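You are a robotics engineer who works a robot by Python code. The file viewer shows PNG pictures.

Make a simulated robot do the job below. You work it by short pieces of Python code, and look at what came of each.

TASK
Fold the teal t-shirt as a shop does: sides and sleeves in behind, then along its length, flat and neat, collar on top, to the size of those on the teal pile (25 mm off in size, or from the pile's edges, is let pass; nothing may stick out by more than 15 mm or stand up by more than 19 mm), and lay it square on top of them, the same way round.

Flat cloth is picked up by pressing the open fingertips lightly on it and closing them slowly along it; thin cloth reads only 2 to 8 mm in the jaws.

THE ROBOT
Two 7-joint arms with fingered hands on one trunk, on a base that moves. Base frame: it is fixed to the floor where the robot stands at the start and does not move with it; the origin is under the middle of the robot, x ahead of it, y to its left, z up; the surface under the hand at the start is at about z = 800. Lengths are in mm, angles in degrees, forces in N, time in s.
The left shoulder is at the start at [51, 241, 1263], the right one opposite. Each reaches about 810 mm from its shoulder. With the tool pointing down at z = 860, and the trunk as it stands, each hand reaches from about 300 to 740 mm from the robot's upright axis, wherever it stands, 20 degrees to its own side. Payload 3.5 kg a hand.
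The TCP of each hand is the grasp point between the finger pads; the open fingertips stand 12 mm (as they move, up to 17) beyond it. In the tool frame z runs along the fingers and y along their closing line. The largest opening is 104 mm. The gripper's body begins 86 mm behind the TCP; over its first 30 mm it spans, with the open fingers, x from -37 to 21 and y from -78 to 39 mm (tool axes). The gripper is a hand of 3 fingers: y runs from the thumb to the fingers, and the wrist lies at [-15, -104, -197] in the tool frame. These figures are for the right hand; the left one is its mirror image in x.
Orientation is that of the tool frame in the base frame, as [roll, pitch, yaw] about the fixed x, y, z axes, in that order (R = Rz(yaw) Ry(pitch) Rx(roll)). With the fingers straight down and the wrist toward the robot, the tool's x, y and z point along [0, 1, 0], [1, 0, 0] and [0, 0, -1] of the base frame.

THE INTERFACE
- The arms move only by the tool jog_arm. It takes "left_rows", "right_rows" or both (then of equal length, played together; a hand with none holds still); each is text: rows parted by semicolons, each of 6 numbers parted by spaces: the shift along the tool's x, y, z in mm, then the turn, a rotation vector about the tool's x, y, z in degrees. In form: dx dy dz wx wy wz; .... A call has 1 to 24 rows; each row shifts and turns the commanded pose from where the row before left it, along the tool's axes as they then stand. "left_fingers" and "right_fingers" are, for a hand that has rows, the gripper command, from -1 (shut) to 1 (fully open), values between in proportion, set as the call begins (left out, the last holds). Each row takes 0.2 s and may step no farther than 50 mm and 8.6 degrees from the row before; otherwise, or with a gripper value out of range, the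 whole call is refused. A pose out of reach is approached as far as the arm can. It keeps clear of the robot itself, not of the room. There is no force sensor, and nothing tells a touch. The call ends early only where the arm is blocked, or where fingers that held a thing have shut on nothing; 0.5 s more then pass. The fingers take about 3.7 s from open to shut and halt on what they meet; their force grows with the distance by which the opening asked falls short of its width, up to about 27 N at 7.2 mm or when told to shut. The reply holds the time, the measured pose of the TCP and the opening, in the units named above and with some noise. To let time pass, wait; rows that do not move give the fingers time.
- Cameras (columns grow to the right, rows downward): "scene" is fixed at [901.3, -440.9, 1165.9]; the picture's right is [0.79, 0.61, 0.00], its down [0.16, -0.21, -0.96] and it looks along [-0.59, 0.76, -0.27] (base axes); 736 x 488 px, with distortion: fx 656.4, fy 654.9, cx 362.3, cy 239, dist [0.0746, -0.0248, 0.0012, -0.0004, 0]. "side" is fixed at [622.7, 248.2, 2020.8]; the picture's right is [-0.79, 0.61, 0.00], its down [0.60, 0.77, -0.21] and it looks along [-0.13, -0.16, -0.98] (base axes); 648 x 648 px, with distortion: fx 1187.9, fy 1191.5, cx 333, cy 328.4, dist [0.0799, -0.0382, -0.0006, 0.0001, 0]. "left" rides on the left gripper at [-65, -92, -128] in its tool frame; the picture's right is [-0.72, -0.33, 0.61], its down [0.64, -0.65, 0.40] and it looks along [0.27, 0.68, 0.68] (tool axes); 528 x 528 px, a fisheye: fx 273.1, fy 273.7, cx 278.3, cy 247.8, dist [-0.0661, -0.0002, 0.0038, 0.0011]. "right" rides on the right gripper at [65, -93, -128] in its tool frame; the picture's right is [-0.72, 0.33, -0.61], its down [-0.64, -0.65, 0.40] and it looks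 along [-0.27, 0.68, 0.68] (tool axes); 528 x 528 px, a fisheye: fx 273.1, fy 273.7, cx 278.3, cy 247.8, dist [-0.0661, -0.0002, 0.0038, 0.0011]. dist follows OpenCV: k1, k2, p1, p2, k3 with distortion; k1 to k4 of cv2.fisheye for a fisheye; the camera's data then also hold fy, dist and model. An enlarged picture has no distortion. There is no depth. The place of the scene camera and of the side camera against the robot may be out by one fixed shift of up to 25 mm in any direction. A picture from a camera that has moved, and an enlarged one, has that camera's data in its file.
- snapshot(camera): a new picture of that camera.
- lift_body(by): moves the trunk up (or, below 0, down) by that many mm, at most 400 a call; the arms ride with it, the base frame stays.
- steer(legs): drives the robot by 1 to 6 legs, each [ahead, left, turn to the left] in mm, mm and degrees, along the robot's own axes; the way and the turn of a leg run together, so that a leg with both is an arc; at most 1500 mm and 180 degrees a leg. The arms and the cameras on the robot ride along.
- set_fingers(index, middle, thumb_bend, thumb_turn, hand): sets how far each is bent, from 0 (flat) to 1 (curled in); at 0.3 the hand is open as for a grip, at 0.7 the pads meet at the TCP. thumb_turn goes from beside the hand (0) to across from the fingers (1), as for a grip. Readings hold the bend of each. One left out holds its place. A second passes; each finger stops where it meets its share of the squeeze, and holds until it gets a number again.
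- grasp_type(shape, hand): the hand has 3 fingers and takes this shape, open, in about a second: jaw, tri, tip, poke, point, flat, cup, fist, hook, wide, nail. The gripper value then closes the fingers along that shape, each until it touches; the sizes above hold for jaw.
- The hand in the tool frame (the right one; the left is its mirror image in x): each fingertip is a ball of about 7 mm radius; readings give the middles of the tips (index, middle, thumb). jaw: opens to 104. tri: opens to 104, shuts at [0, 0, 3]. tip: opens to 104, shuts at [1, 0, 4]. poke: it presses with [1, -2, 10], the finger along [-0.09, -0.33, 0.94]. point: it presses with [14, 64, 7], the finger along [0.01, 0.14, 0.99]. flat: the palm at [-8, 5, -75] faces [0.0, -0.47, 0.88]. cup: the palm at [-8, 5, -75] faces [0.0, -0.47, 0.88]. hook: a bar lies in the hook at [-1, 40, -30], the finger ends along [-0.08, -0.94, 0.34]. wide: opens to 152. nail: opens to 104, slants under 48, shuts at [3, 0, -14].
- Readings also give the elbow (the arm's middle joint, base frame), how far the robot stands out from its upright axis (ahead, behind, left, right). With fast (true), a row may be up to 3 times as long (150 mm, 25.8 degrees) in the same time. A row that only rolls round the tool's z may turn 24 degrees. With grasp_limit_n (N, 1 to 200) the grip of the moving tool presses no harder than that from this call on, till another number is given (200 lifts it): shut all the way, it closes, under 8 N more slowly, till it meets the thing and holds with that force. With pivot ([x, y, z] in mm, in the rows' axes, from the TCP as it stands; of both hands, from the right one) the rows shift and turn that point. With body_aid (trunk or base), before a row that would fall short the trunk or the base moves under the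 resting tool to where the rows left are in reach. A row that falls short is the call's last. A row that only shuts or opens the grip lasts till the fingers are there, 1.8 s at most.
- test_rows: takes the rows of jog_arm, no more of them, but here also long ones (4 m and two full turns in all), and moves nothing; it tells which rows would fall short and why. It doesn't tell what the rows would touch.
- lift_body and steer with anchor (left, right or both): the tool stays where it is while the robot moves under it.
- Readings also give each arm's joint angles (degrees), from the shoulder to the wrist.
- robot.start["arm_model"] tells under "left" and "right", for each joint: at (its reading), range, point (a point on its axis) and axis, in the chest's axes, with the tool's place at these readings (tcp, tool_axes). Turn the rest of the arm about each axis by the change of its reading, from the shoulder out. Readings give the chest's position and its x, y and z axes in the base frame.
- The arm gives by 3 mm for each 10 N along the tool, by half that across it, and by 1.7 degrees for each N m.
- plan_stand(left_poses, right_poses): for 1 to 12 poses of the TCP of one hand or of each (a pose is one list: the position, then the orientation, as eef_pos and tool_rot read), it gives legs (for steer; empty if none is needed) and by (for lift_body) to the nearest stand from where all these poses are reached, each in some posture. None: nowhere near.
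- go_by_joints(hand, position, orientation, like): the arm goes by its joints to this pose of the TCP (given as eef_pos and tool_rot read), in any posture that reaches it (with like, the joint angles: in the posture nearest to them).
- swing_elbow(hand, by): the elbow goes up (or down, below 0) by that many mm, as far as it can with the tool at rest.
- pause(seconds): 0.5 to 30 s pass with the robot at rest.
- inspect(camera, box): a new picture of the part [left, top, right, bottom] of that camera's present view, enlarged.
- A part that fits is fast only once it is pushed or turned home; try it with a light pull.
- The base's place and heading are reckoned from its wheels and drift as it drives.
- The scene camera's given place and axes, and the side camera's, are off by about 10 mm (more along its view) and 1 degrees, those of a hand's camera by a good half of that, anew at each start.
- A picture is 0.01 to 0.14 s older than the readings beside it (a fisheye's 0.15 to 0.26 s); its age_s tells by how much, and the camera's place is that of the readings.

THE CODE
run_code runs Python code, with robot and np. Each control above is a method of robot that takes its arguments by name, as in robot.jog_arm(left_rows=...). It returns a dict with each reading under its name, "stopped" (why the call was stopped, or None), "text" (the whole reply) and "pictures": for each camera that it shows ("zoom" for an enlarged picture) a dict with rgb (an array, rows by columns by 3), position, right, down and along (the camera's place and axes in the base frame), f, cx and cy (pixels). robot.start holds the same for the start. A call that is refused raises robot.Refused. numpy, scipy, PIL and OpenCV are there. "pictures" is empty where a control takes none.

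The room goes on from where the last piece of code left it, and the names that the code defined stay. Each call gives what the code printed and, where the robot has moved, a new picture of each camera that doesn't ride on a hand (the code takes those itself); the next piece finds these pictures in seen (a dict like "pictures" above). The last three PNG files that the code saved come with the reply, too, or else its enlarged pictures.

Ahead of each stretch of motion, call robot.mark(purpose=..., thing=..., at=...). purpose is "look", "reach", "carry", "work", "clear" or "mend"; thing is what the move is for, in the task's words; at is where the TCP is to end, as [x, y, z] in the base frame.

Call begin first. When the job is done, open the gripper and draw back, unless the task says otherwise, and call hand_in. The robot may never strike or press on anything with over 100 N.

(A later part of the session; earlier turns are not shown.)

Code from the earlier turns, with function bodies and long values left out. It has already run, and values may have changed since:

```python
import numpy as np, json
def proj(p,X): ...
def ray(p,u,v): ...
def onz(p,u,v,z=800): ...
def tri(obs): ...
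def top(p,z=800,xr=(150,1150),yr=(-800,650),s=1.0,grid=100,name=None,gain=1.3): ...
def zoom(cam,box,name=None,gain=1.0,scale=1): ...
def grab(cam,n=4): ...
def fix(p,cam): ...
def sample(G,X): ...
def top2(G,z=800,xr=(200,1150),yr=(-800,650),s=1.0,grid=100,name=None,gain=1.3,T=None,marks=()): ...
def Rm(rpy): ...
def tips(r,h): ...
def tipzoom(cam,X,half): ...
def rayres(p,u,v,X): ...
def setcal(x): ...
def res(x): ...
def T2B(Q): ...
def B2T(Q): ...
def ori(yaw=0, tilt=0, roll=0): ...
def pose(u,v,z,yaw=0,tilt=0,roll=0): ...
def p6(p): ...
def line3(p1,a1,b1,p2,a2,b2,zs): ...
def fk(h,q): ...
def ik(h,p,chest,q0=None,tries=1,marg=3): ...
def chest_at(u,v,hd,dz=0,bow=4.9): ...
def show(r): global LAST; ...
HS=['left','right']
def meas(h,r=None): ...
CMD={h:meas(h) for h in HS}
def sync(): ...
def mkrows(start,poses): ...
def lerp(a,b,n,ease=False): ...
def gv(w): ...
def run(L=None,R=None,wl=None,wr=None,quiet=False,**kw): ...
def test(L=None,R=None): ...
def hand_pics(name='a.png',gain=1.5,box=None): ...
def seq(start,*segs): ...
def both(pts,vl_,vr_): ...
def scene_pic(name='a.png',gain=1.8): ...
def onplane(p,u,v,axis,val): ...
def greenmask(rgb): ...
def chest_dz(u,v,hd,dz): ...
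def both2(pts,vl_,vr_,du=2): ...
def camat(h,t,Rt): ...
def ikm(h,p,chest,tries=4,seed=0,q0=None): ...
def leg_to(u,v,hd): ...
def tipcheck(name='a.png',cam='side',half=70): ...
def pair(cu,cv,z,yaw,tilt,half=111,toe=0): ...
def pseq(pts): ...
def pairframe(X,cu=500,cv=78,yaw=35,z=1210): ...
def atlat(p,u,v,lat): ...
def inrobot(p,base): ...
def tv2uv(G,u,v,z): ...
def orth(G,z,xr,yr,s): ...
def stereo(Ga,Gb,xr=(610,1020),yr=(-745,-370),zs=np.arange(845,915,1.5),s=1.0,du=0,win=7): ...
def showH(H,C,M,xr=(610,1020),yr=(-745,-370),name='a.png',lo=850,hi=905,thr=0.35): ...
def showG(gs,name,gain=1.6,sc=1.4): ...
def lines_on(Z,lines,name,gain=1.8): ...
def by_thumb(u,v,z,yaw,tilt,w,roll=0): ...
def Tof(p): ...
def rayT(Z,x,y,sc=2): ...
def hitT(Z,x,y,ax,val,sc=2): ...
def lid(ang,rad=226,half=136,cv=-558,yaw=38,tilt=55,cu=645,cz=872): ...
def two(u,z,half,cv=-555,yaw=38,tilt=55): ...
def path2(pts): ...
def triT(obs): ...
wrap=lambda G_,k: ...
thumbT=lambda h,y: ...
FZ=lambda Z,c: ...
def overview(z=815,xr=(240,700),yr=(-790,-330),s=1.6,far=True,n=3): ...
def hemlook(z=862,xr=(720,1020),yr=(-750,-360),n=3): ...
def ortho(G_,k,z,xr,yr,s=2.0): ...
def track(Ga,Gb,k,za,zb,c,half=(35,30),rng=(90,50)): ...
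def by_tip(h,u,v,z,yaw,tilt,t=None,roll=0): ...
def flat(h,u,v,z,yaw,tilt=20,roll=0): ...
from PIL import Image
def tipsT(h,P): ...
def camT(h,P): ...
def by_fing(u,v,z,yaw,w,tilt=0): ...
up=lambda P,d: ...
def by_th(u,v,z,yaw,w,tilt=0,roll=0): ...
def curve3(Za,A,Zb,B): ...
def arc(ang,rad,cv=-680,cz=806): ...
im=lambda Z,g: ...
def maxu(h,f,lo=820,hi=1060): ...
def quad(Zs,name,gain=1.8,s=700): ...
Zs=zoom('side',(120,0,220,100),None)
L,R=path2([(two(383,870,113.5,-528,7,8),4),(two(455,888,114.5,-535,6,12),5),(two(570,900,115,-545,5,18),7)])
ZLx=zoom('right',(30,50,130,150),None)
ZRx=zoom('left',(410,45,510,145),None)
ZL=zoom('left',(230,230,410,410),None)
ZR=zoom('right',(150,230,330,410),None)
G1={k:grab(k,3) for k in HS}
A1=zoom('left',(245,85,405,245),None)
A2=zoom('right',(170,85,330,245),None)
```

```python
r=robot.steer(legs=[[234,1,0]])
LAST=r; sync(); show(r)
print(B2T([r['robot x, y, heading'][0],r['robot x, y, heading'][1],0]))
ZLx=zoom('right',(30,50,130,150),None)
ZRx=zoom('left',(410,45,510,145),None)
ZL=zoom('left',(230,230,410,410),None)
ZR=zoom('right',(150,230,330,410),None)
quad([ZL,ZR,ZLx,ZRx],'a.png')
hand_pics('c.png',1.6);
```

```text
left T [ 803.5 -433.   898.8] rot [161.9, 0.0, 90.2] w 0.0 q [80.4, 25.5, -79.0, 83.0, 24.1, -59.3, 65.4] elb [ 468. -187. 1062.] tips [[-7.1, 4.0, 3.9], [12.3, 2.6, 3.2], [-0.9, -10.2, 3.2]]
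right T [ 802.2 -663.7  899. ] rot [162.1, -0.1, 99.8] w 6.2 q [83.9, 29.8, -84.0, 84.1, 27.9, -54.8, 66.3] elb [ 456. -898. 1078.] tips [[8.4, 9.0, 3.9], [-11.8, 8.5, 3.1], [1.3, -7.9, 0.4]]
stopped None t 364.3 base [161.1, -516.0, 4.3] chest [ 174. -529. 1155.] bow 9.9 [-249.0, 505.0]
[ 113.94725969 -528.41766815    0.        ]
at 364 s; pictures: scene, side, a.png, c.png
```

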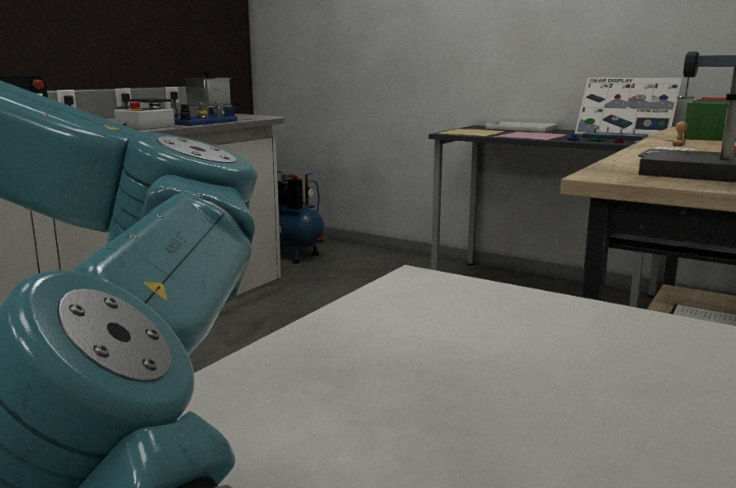

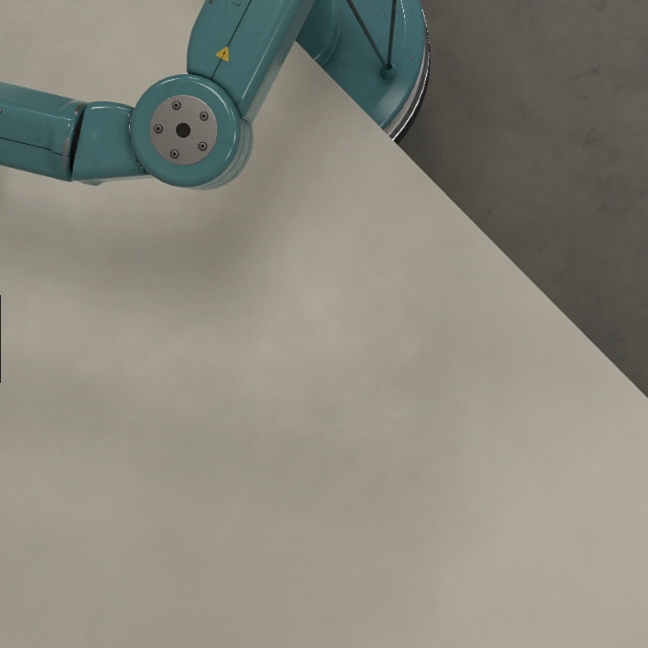

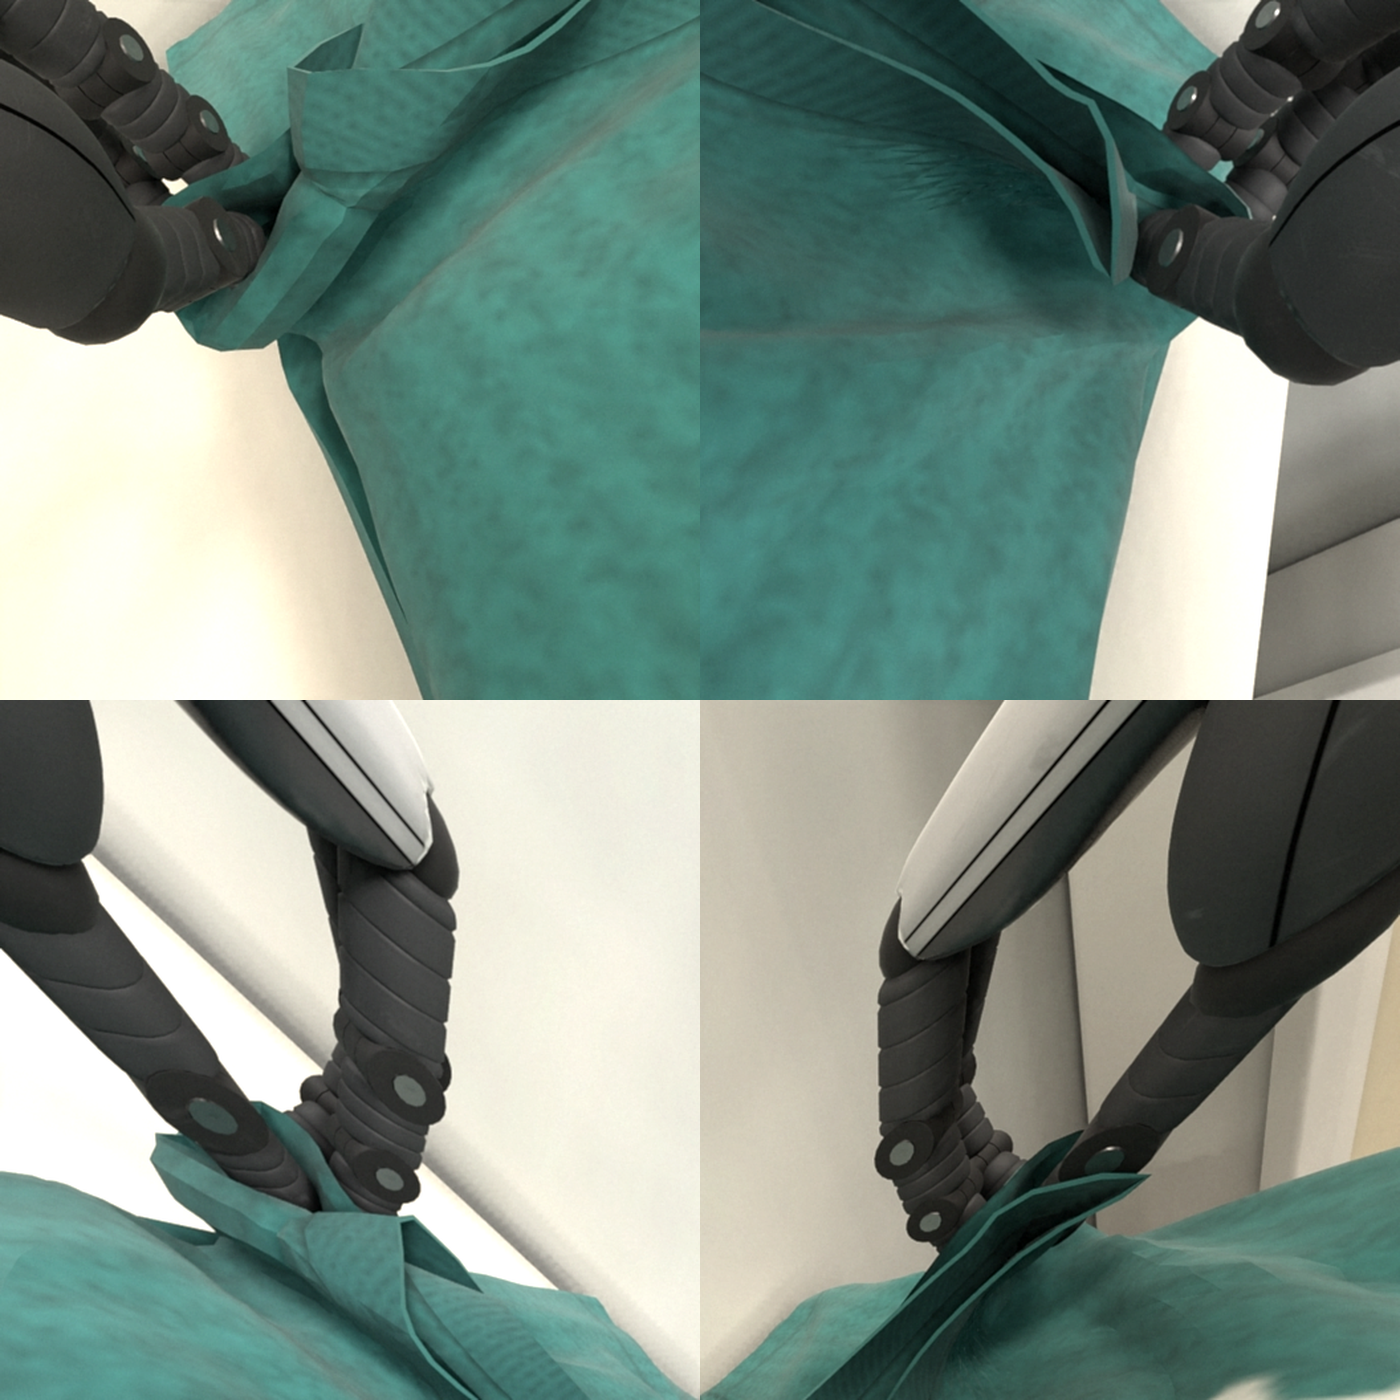

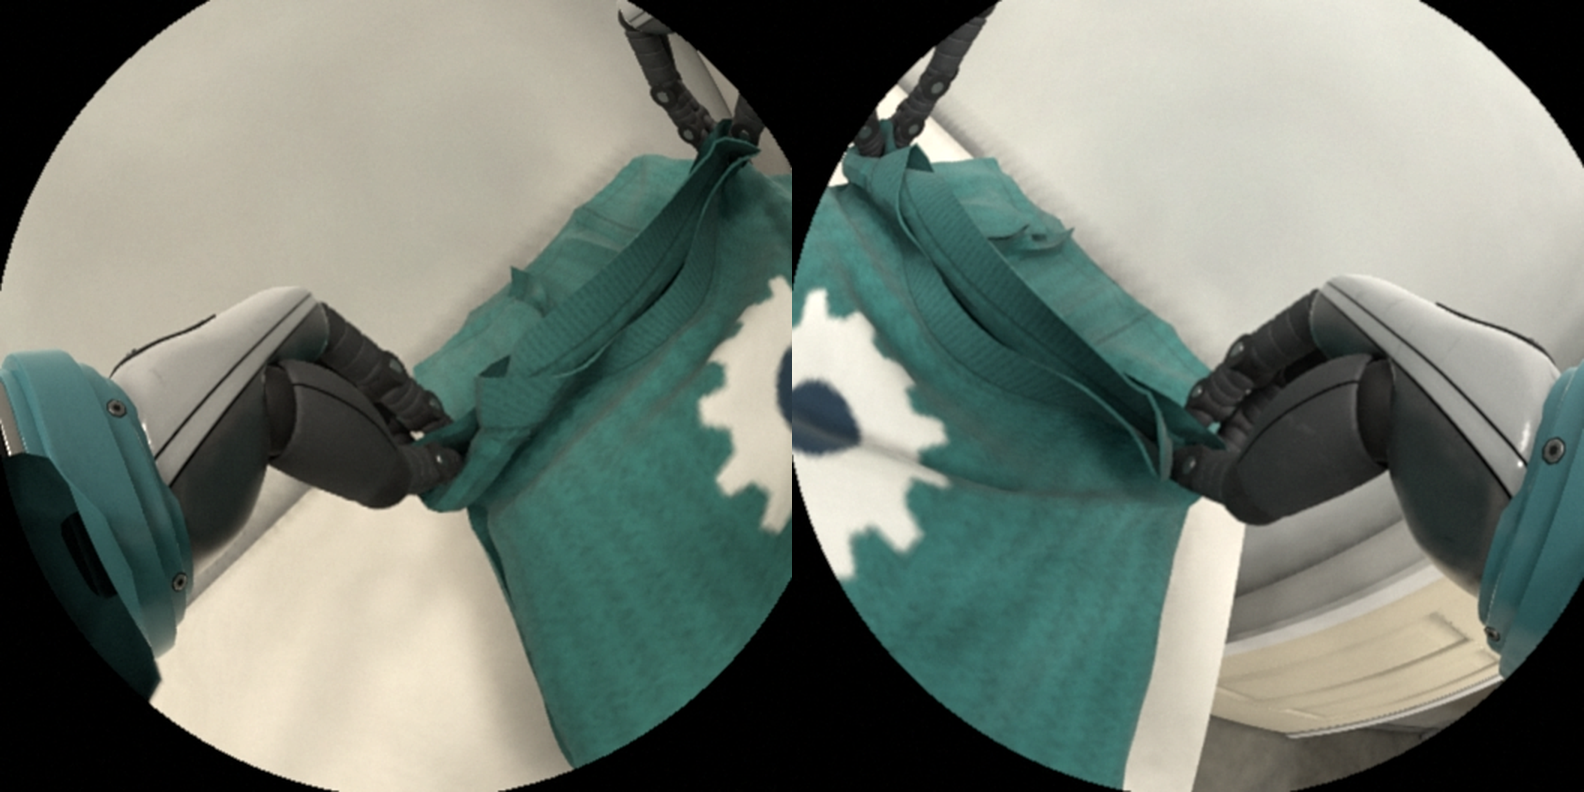

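```python
G2={k:grab(k,3) for k in HS}
Image.fromarray(np.hstack([np.array(top2(G2[k],z=866,xr=(600,1040),yr=(-790,-330),s=1.6,grid=50,T=T2B,name=None,gain=1.8)) for k in HS])).save('a.png')
for tilt,u in [(28,905),(35,915),(35,925),(42,925),(42,935)]:
    L,R=path2([(two(u-30,898,116,-556,5,tilt),4),(two(u,890,116,-557,5,tilt),3)])
    print(tilt,u); test(L,R)
```

```text
28 905
every row is in reach
left fingertips at the last pose, as now bent (base frame): [[946.0, -366.0, 889.0], [945.0, -346.0, 889.0], [933.0, -359.0, 883.0]]
right fingertips at the last pose, as now bent (base frame): [[969.0, -579.0, 891.0], [972.0, -598.0, 892.0], [955.0, -589.0, 886.0]]
35 915
every row is in reach
left fingertips at the last pose, as now bent (base frame): [[956.0, -365.0, 889.0], [955.0, -345.0, 890.0], [944.0, -358.0, 882.0]]
right fingertips at the last pose, as now bent (base frame): [[979.0, -578.0, 892.0], [982.0, -597.0, 893.0], [966.0, -588.0, 885.0]]
35 925
every row is in reach
left fingertips at the last pose, as now bent (base frame): [[966.0, -364.0, 889.0], [965.0, -344.0, 890.0], [954.0, -357.0, 882.0]]
right fingertips at the last pose, as now bent (base frame): [[989.0, -578.0, 892.0], [992.0, -596.0, 893.0], [976.0, -587.0, 885.0]]
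42 925
every row is in reach
left fingertips at the last pose, as now bent (base frame): [[966.0, -364.0, 890.0], [965.0, -344.0, 890.0], [955.0, -357.0, 881.0]]
right fingertips at the last pose, as now bent (base frame): [[989.0, -578.0, 893.0], [992.0, -596.0, 894.0], [977.0, -587.0, 884.0]]
42 935
every row is in reach
left fingertips at the last pose, as now bent (base frame): [[976.0, -363.0, 890.0], [975.0, -343.0, 890.0], [965.0, -356.0, 881.0]]
right fingertips at the last pose, as now bent (base frame): [[999.0, -577.0, 893.0], [1002.0, -595.0, 894.0], [986.0, -586.0, 884.0]]
at 364 s; pictures: scene, side, a.png
```

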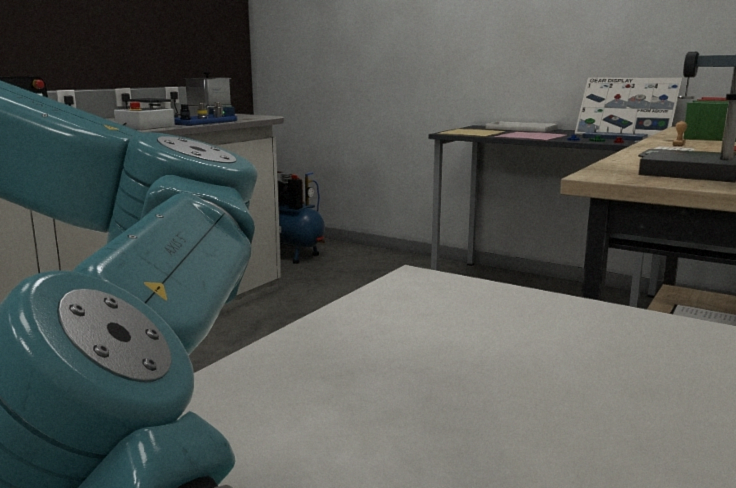

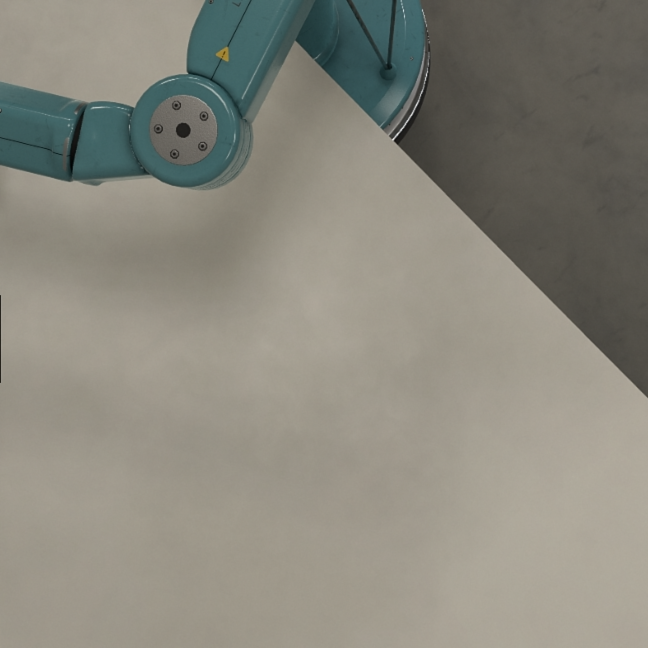

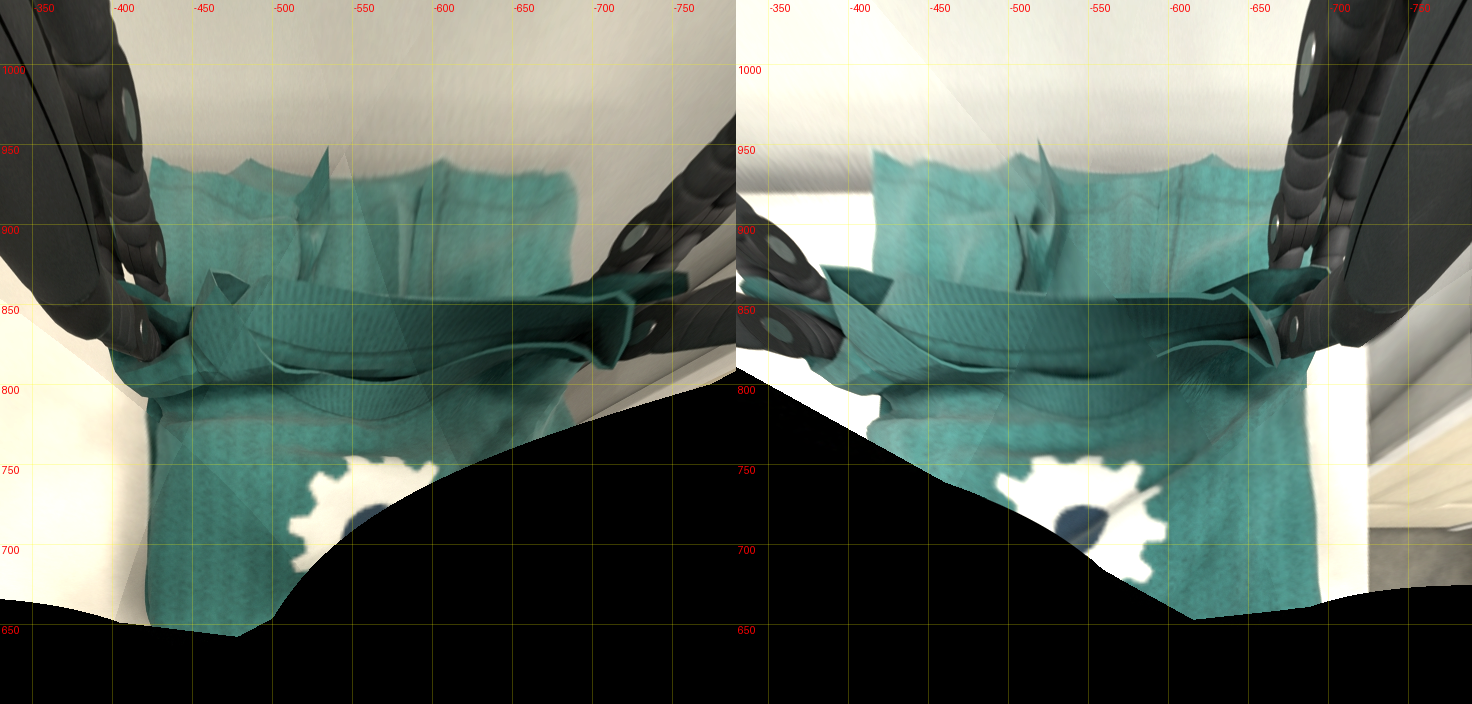

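```python
def pr(u,z,tilt,half=117,cv=-554,yaw=5,dl=3):
    return pose(u+dl,cv+half,z,-yaw,tilt),pose(u,cv-half,z,yaw,tilt)
L,R=path2([(pr(890,900,29,dl=2),6),(pr(910,893,33),3),(pr(911,887,33),2)])
test(L,R)
r=run(L,R)
ZLx=zoom('right',(30,50,130,150),None)
ZRx=zoom('left',(410,45,510,145),None)
ZL=zoom('left',(230,200,410,380),None)
ZR=zoom('right',(150,200,330,380),None)
quad([ZL,ZR,ZLx,ZRx],'a.png')
hand_pics('c.png',1.6);
G3={k:grab(k,3) for k in HS}
Image.fromarray(np.hstack([np.array(top2(G3[k],z=875,xr=(700,1040),yr=(-790,-330),s=1.6,grid=50,T=T2B,name=None,gain=1.8)) for k in HS])).save('b.png')
```

```text
every row is in reach
left fingertips at the last pose, as now bent (base frame): [[955.0, -361.0, 886.0], [953.0, -341.0, 887.0], [943.0, -354.0, 879.0]]
right fingertips at the last pose, as now bent (base frame): [[975.0, -577.0, 888.0], [978.0, -596.0, 889.0], [962.0, -586.0, 882.0]]
left T [ 913.9 -437.6  888.4] rot [147.0, -0.1, 90.0] w 0.0 q [78.0, 9.1, -75.1, 44.3, 3.1, -31.1, 71.1] elb [ 480. -271. 1046.] tips [[-7.1, 4.0, 3.9], [11.7, 3.2, 2.3], [-0.9, -10.2, 3.2]]
right T [ 910.8 -670.6  888.1] rot [147.1, 0.1, 100.3] w 6.0 q [78.9, 15.0, -78.3, 48.1, 7.1, -28.0, 70.6] elb [ 472. -824. 1050.] tips [[7.3, 8.9, 3.4], [-11.8, 8.5, 3.1], [2.0, -7.2, 1.2]]
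stopped None t 366.8 base [160.7, -516.3, 4.4] chest [ 174. -529. 1155.] bow 9.9 [-249.0, 505.0]
at 367 s; pictures: scene, side, a.png, c.png, b.png
```

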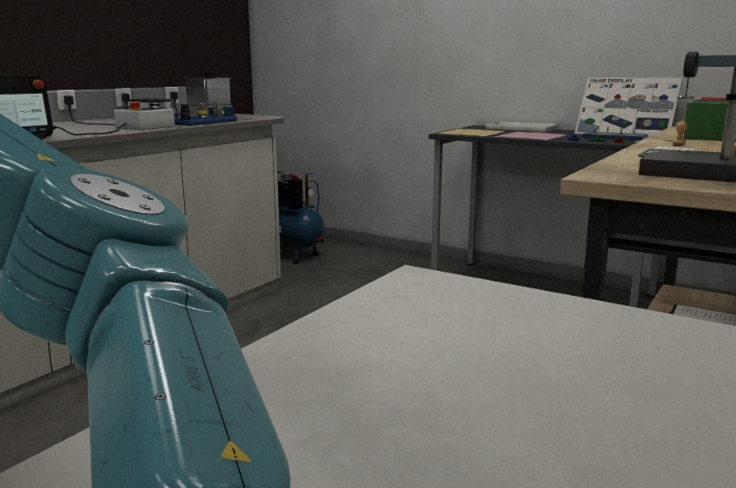

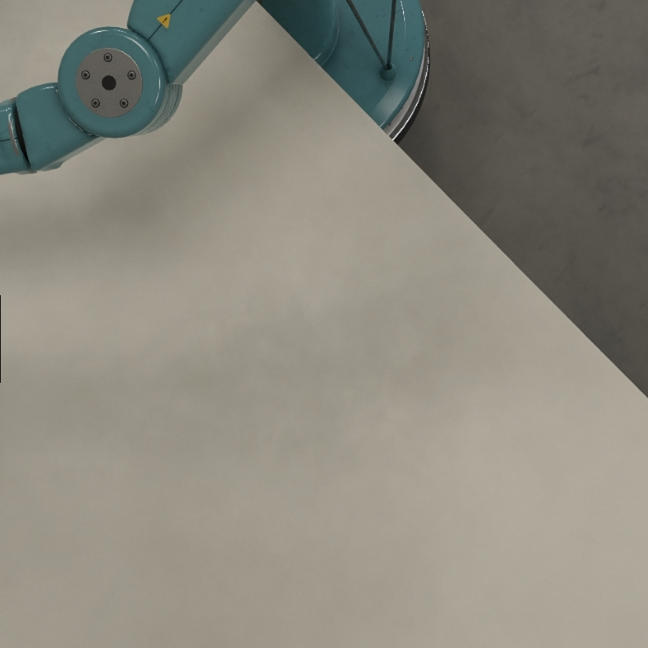

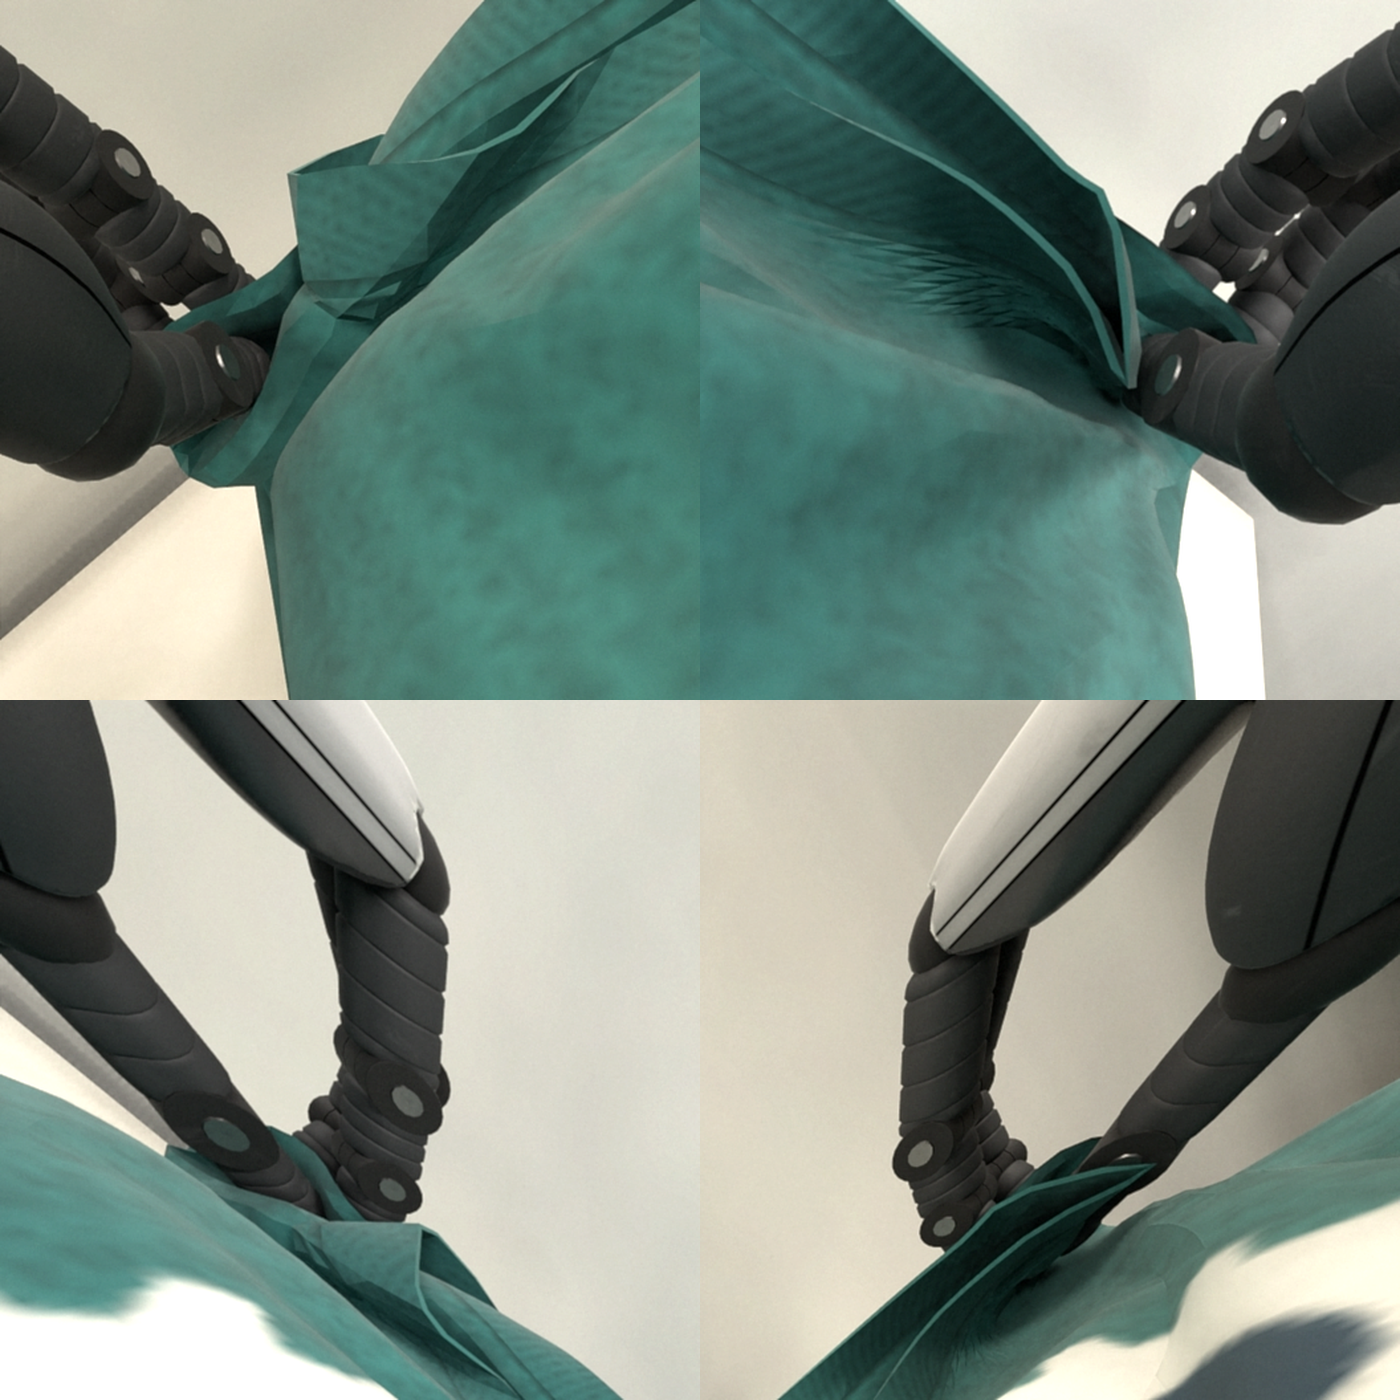

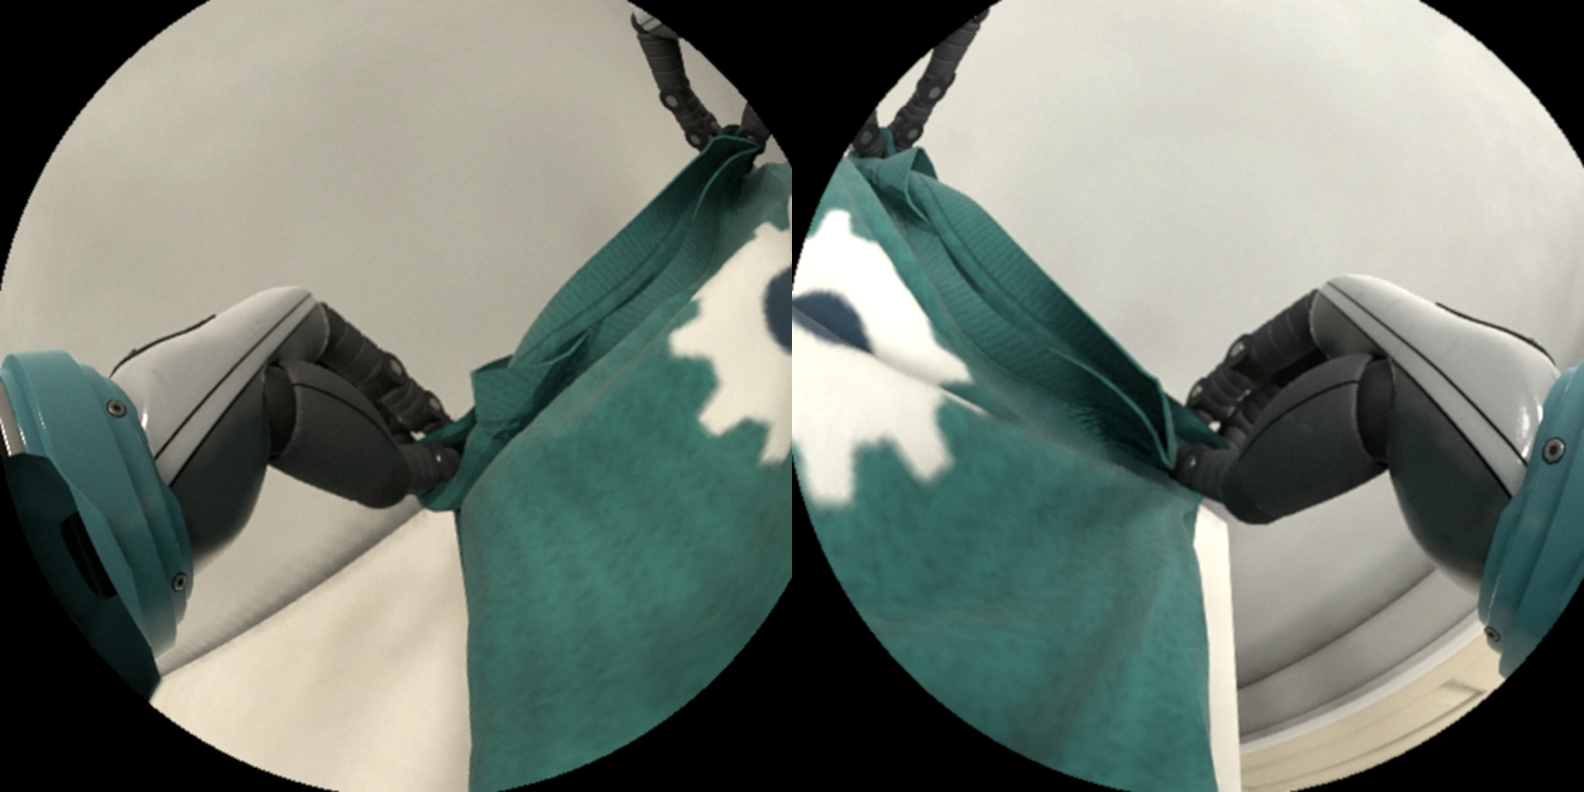

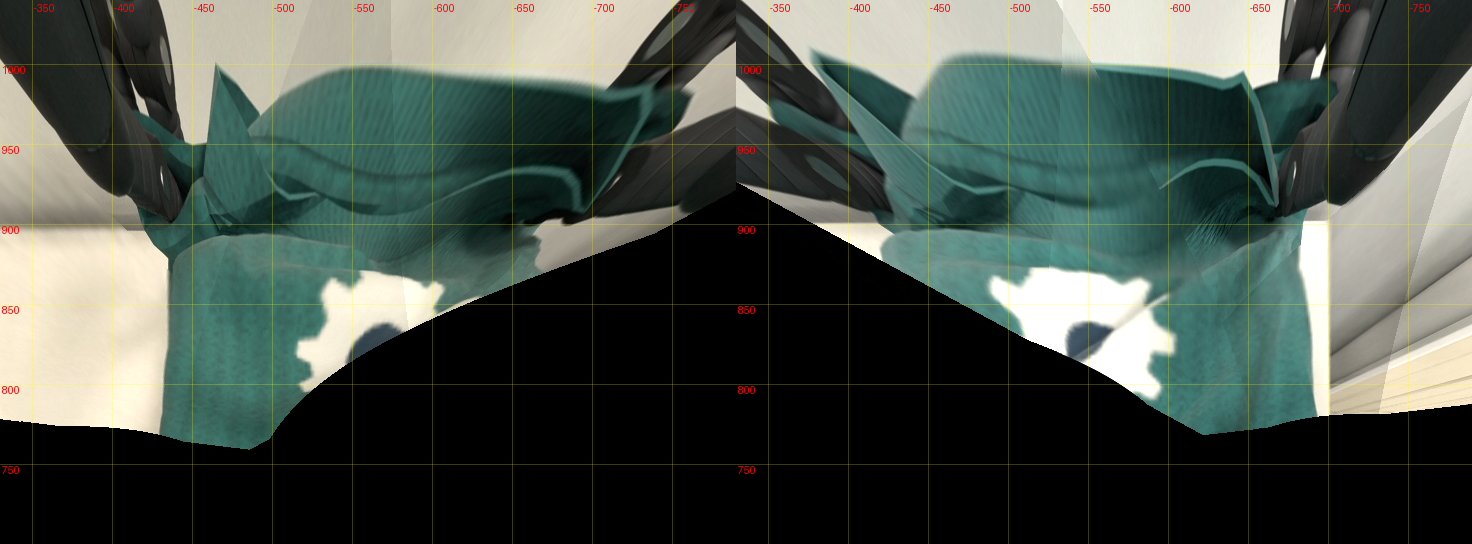

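```python
B1=zoom('left',(290,60,528,298),None); B2=zoom('right',(20,70,258,308),None)
B3=zoom('left',(440,60,528,148),None); B4=zoom('right',(20,70,120,170),None)
quad([B1,B2,B3,B4],'a.png',gain=2.3,s=792)
print(camT('left',meas('left')),camT('right',meas('right')))
```

```text
[ 762. -489.  946.] [ 759. -619.  945.]
at 367 s; pictures: a.png
```

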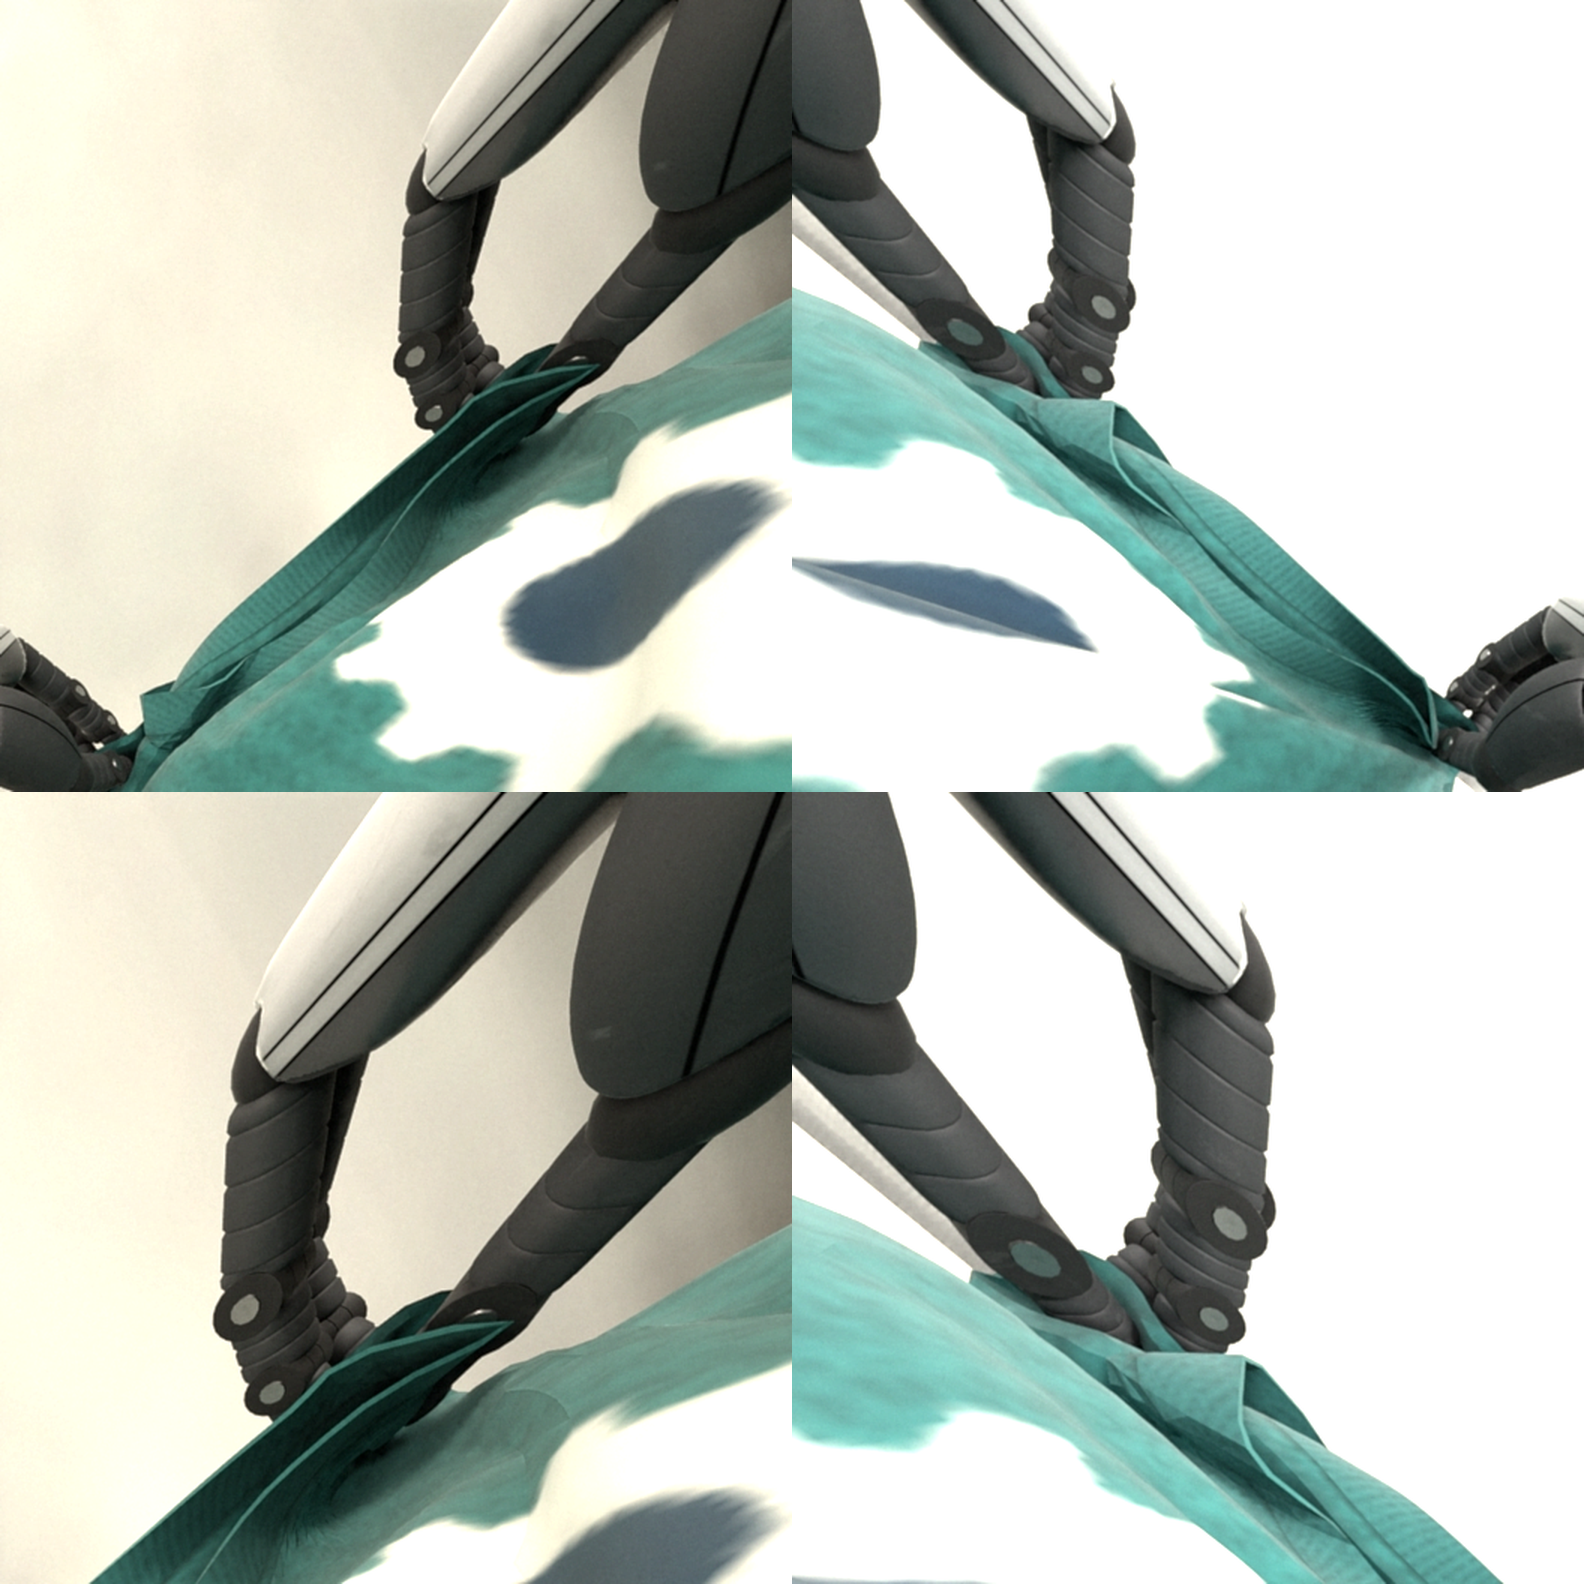

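```python
s1=792/B1['rgb'].shape[1]; print(B1['rgb'].shape,B3['rgb'].shape)
s7=700/528
print('left tip',triT([(ZL,290,175,s7),(B4,1243-792,1358-792,1.5)]))
print('left seam',triT([(ZL,302,285,s7),(B4,1140-792,1353-792,1.5)]))
print('left back tip',triT([(ZL,383,135,s7),(B4,1325-792,1443-792,1.5)]))
print('right tip',triT([(ZR,1130-700,387,s7),(B3,512,1323-792,1.5)]))
print('right back',triT([(ZR,1103-700,190,s7),(B3,330,1372-792,1.5)]))
```

```text
(528, 528, 3) (528, 528, 3)
left tip (array([ 899., -477.,  902.]), [1.0, 1.0])
left seam (array([ 890., -467.,  889.]), [2.0, 2.0])
left back tip (array([ 912., -492.,  894.]), [0.4, 0.4])
right tip (array([ 891., -660.,  884.]), [1.4, 1.4])
right back (array([ 900., -635.,  902.]), [0.1, 0.1])
at 367 s; pictures: none, as the robot has not moved
```

```python
print([k for k in LAST.keys()])
robot.mark(purpose='work',thing='teal t-shirt (lay the shoulders flat)',at=[float(x) for x in T2B([935,-437,890])])
for h in HS:
    r=robot.set_fingers(hand=h,index=0.3,middle=0.3); LAST=r
show(r)
print({k:v for k,v in r.items() if 'bend' in k or 'finger' in k})
print(tipsT('left',meas('left')),tipsT('right',meas('right')))
ZLx=zoom('right',(20,60,130,170),None)
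ZRx=zoom('left',(418,45,528,155),None)
ZL=zoom('left',(230,200,410,380),None)
ZR=zoom('right',(150,200,330,380),None)
quad([ZL,ZR,ZLx,ZRx],'a.png')
hand_pics('c.png',1.6);
```

```text
['stopped', 'text', 'clock', 'left_eef_pos', 'left_tool_rot', 'left_gripper_width', 'left_shape', 'left_bend', 'left_fingertips', 'left_joint angles', 'left_elbow', 'right_eef_pos', 'right_tool_rot', 'right_gripper_width', 'right_shape', 'right_bend', 'right_fingertips', 'right_joint angles', 'right_elbow', "left joints allow a turn about the tool's z of", "right joints allow a turn about the tool's z of", 'trunk travel left (down, up)', 'robot x, y, heading', 'stands out', 'chest position', 'chest axes', 'pictures']
left T [ 914.4 -437.1  887.5] rot [147.0, -0.2, 90.1] w 28.1 q [77.9, 9.1, -75.1, 44.3, 2.9, -31.0, 71.2] elb [ 480. -271. 1046.] tips [[-5.4, 59.1, 3.1], [11.1, 58.6, 4.2], [-2.7, 17.0, -9.3]]
right T [ 911.4 -670.9  887.2] rot [147.1, 0.1, 100.3] w 28.6 q [78.8, 15.0, -78.3, 47.9, 6.8, -27.9, 70.8] elb [ 472. -824. 1050.] tips [[5.4, 54.9, 3.8], [-10.5, 48.8, 6.4], [2.5, 13.8, -8.0]]
stopped None t 369.5 base [160.7, -516.3, 4.4] chest [ 175. -529. 1155.] bow 9.9 [-249.0, 505.0]
{'left_bend': [0.3, 0.3, 0.92, 0.86], 'left_fingertips': [[-5.4, 59.1, 3.1], [11.1, 58.6, 4.2], [-2.7, 17.0, -9.3]], 'right_bend': [0.33, 0.37, 0.83, 1.0], 'right_fingertips': [[5.4, 54.9, 3.8], [-10.5, 48.8, 6.4], [2.5, 13.8, -8.0]]}
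[[ 965. -447.  917.]
 [ 967. -431.  916.]
 [ 923. -441.  905.]] [[ 959. -661.  914.]
 [ 957. -677.  908.]
 [ 918. -668.  901.]]
at 369 s; pictures: scene, side, a.png, c.png
```

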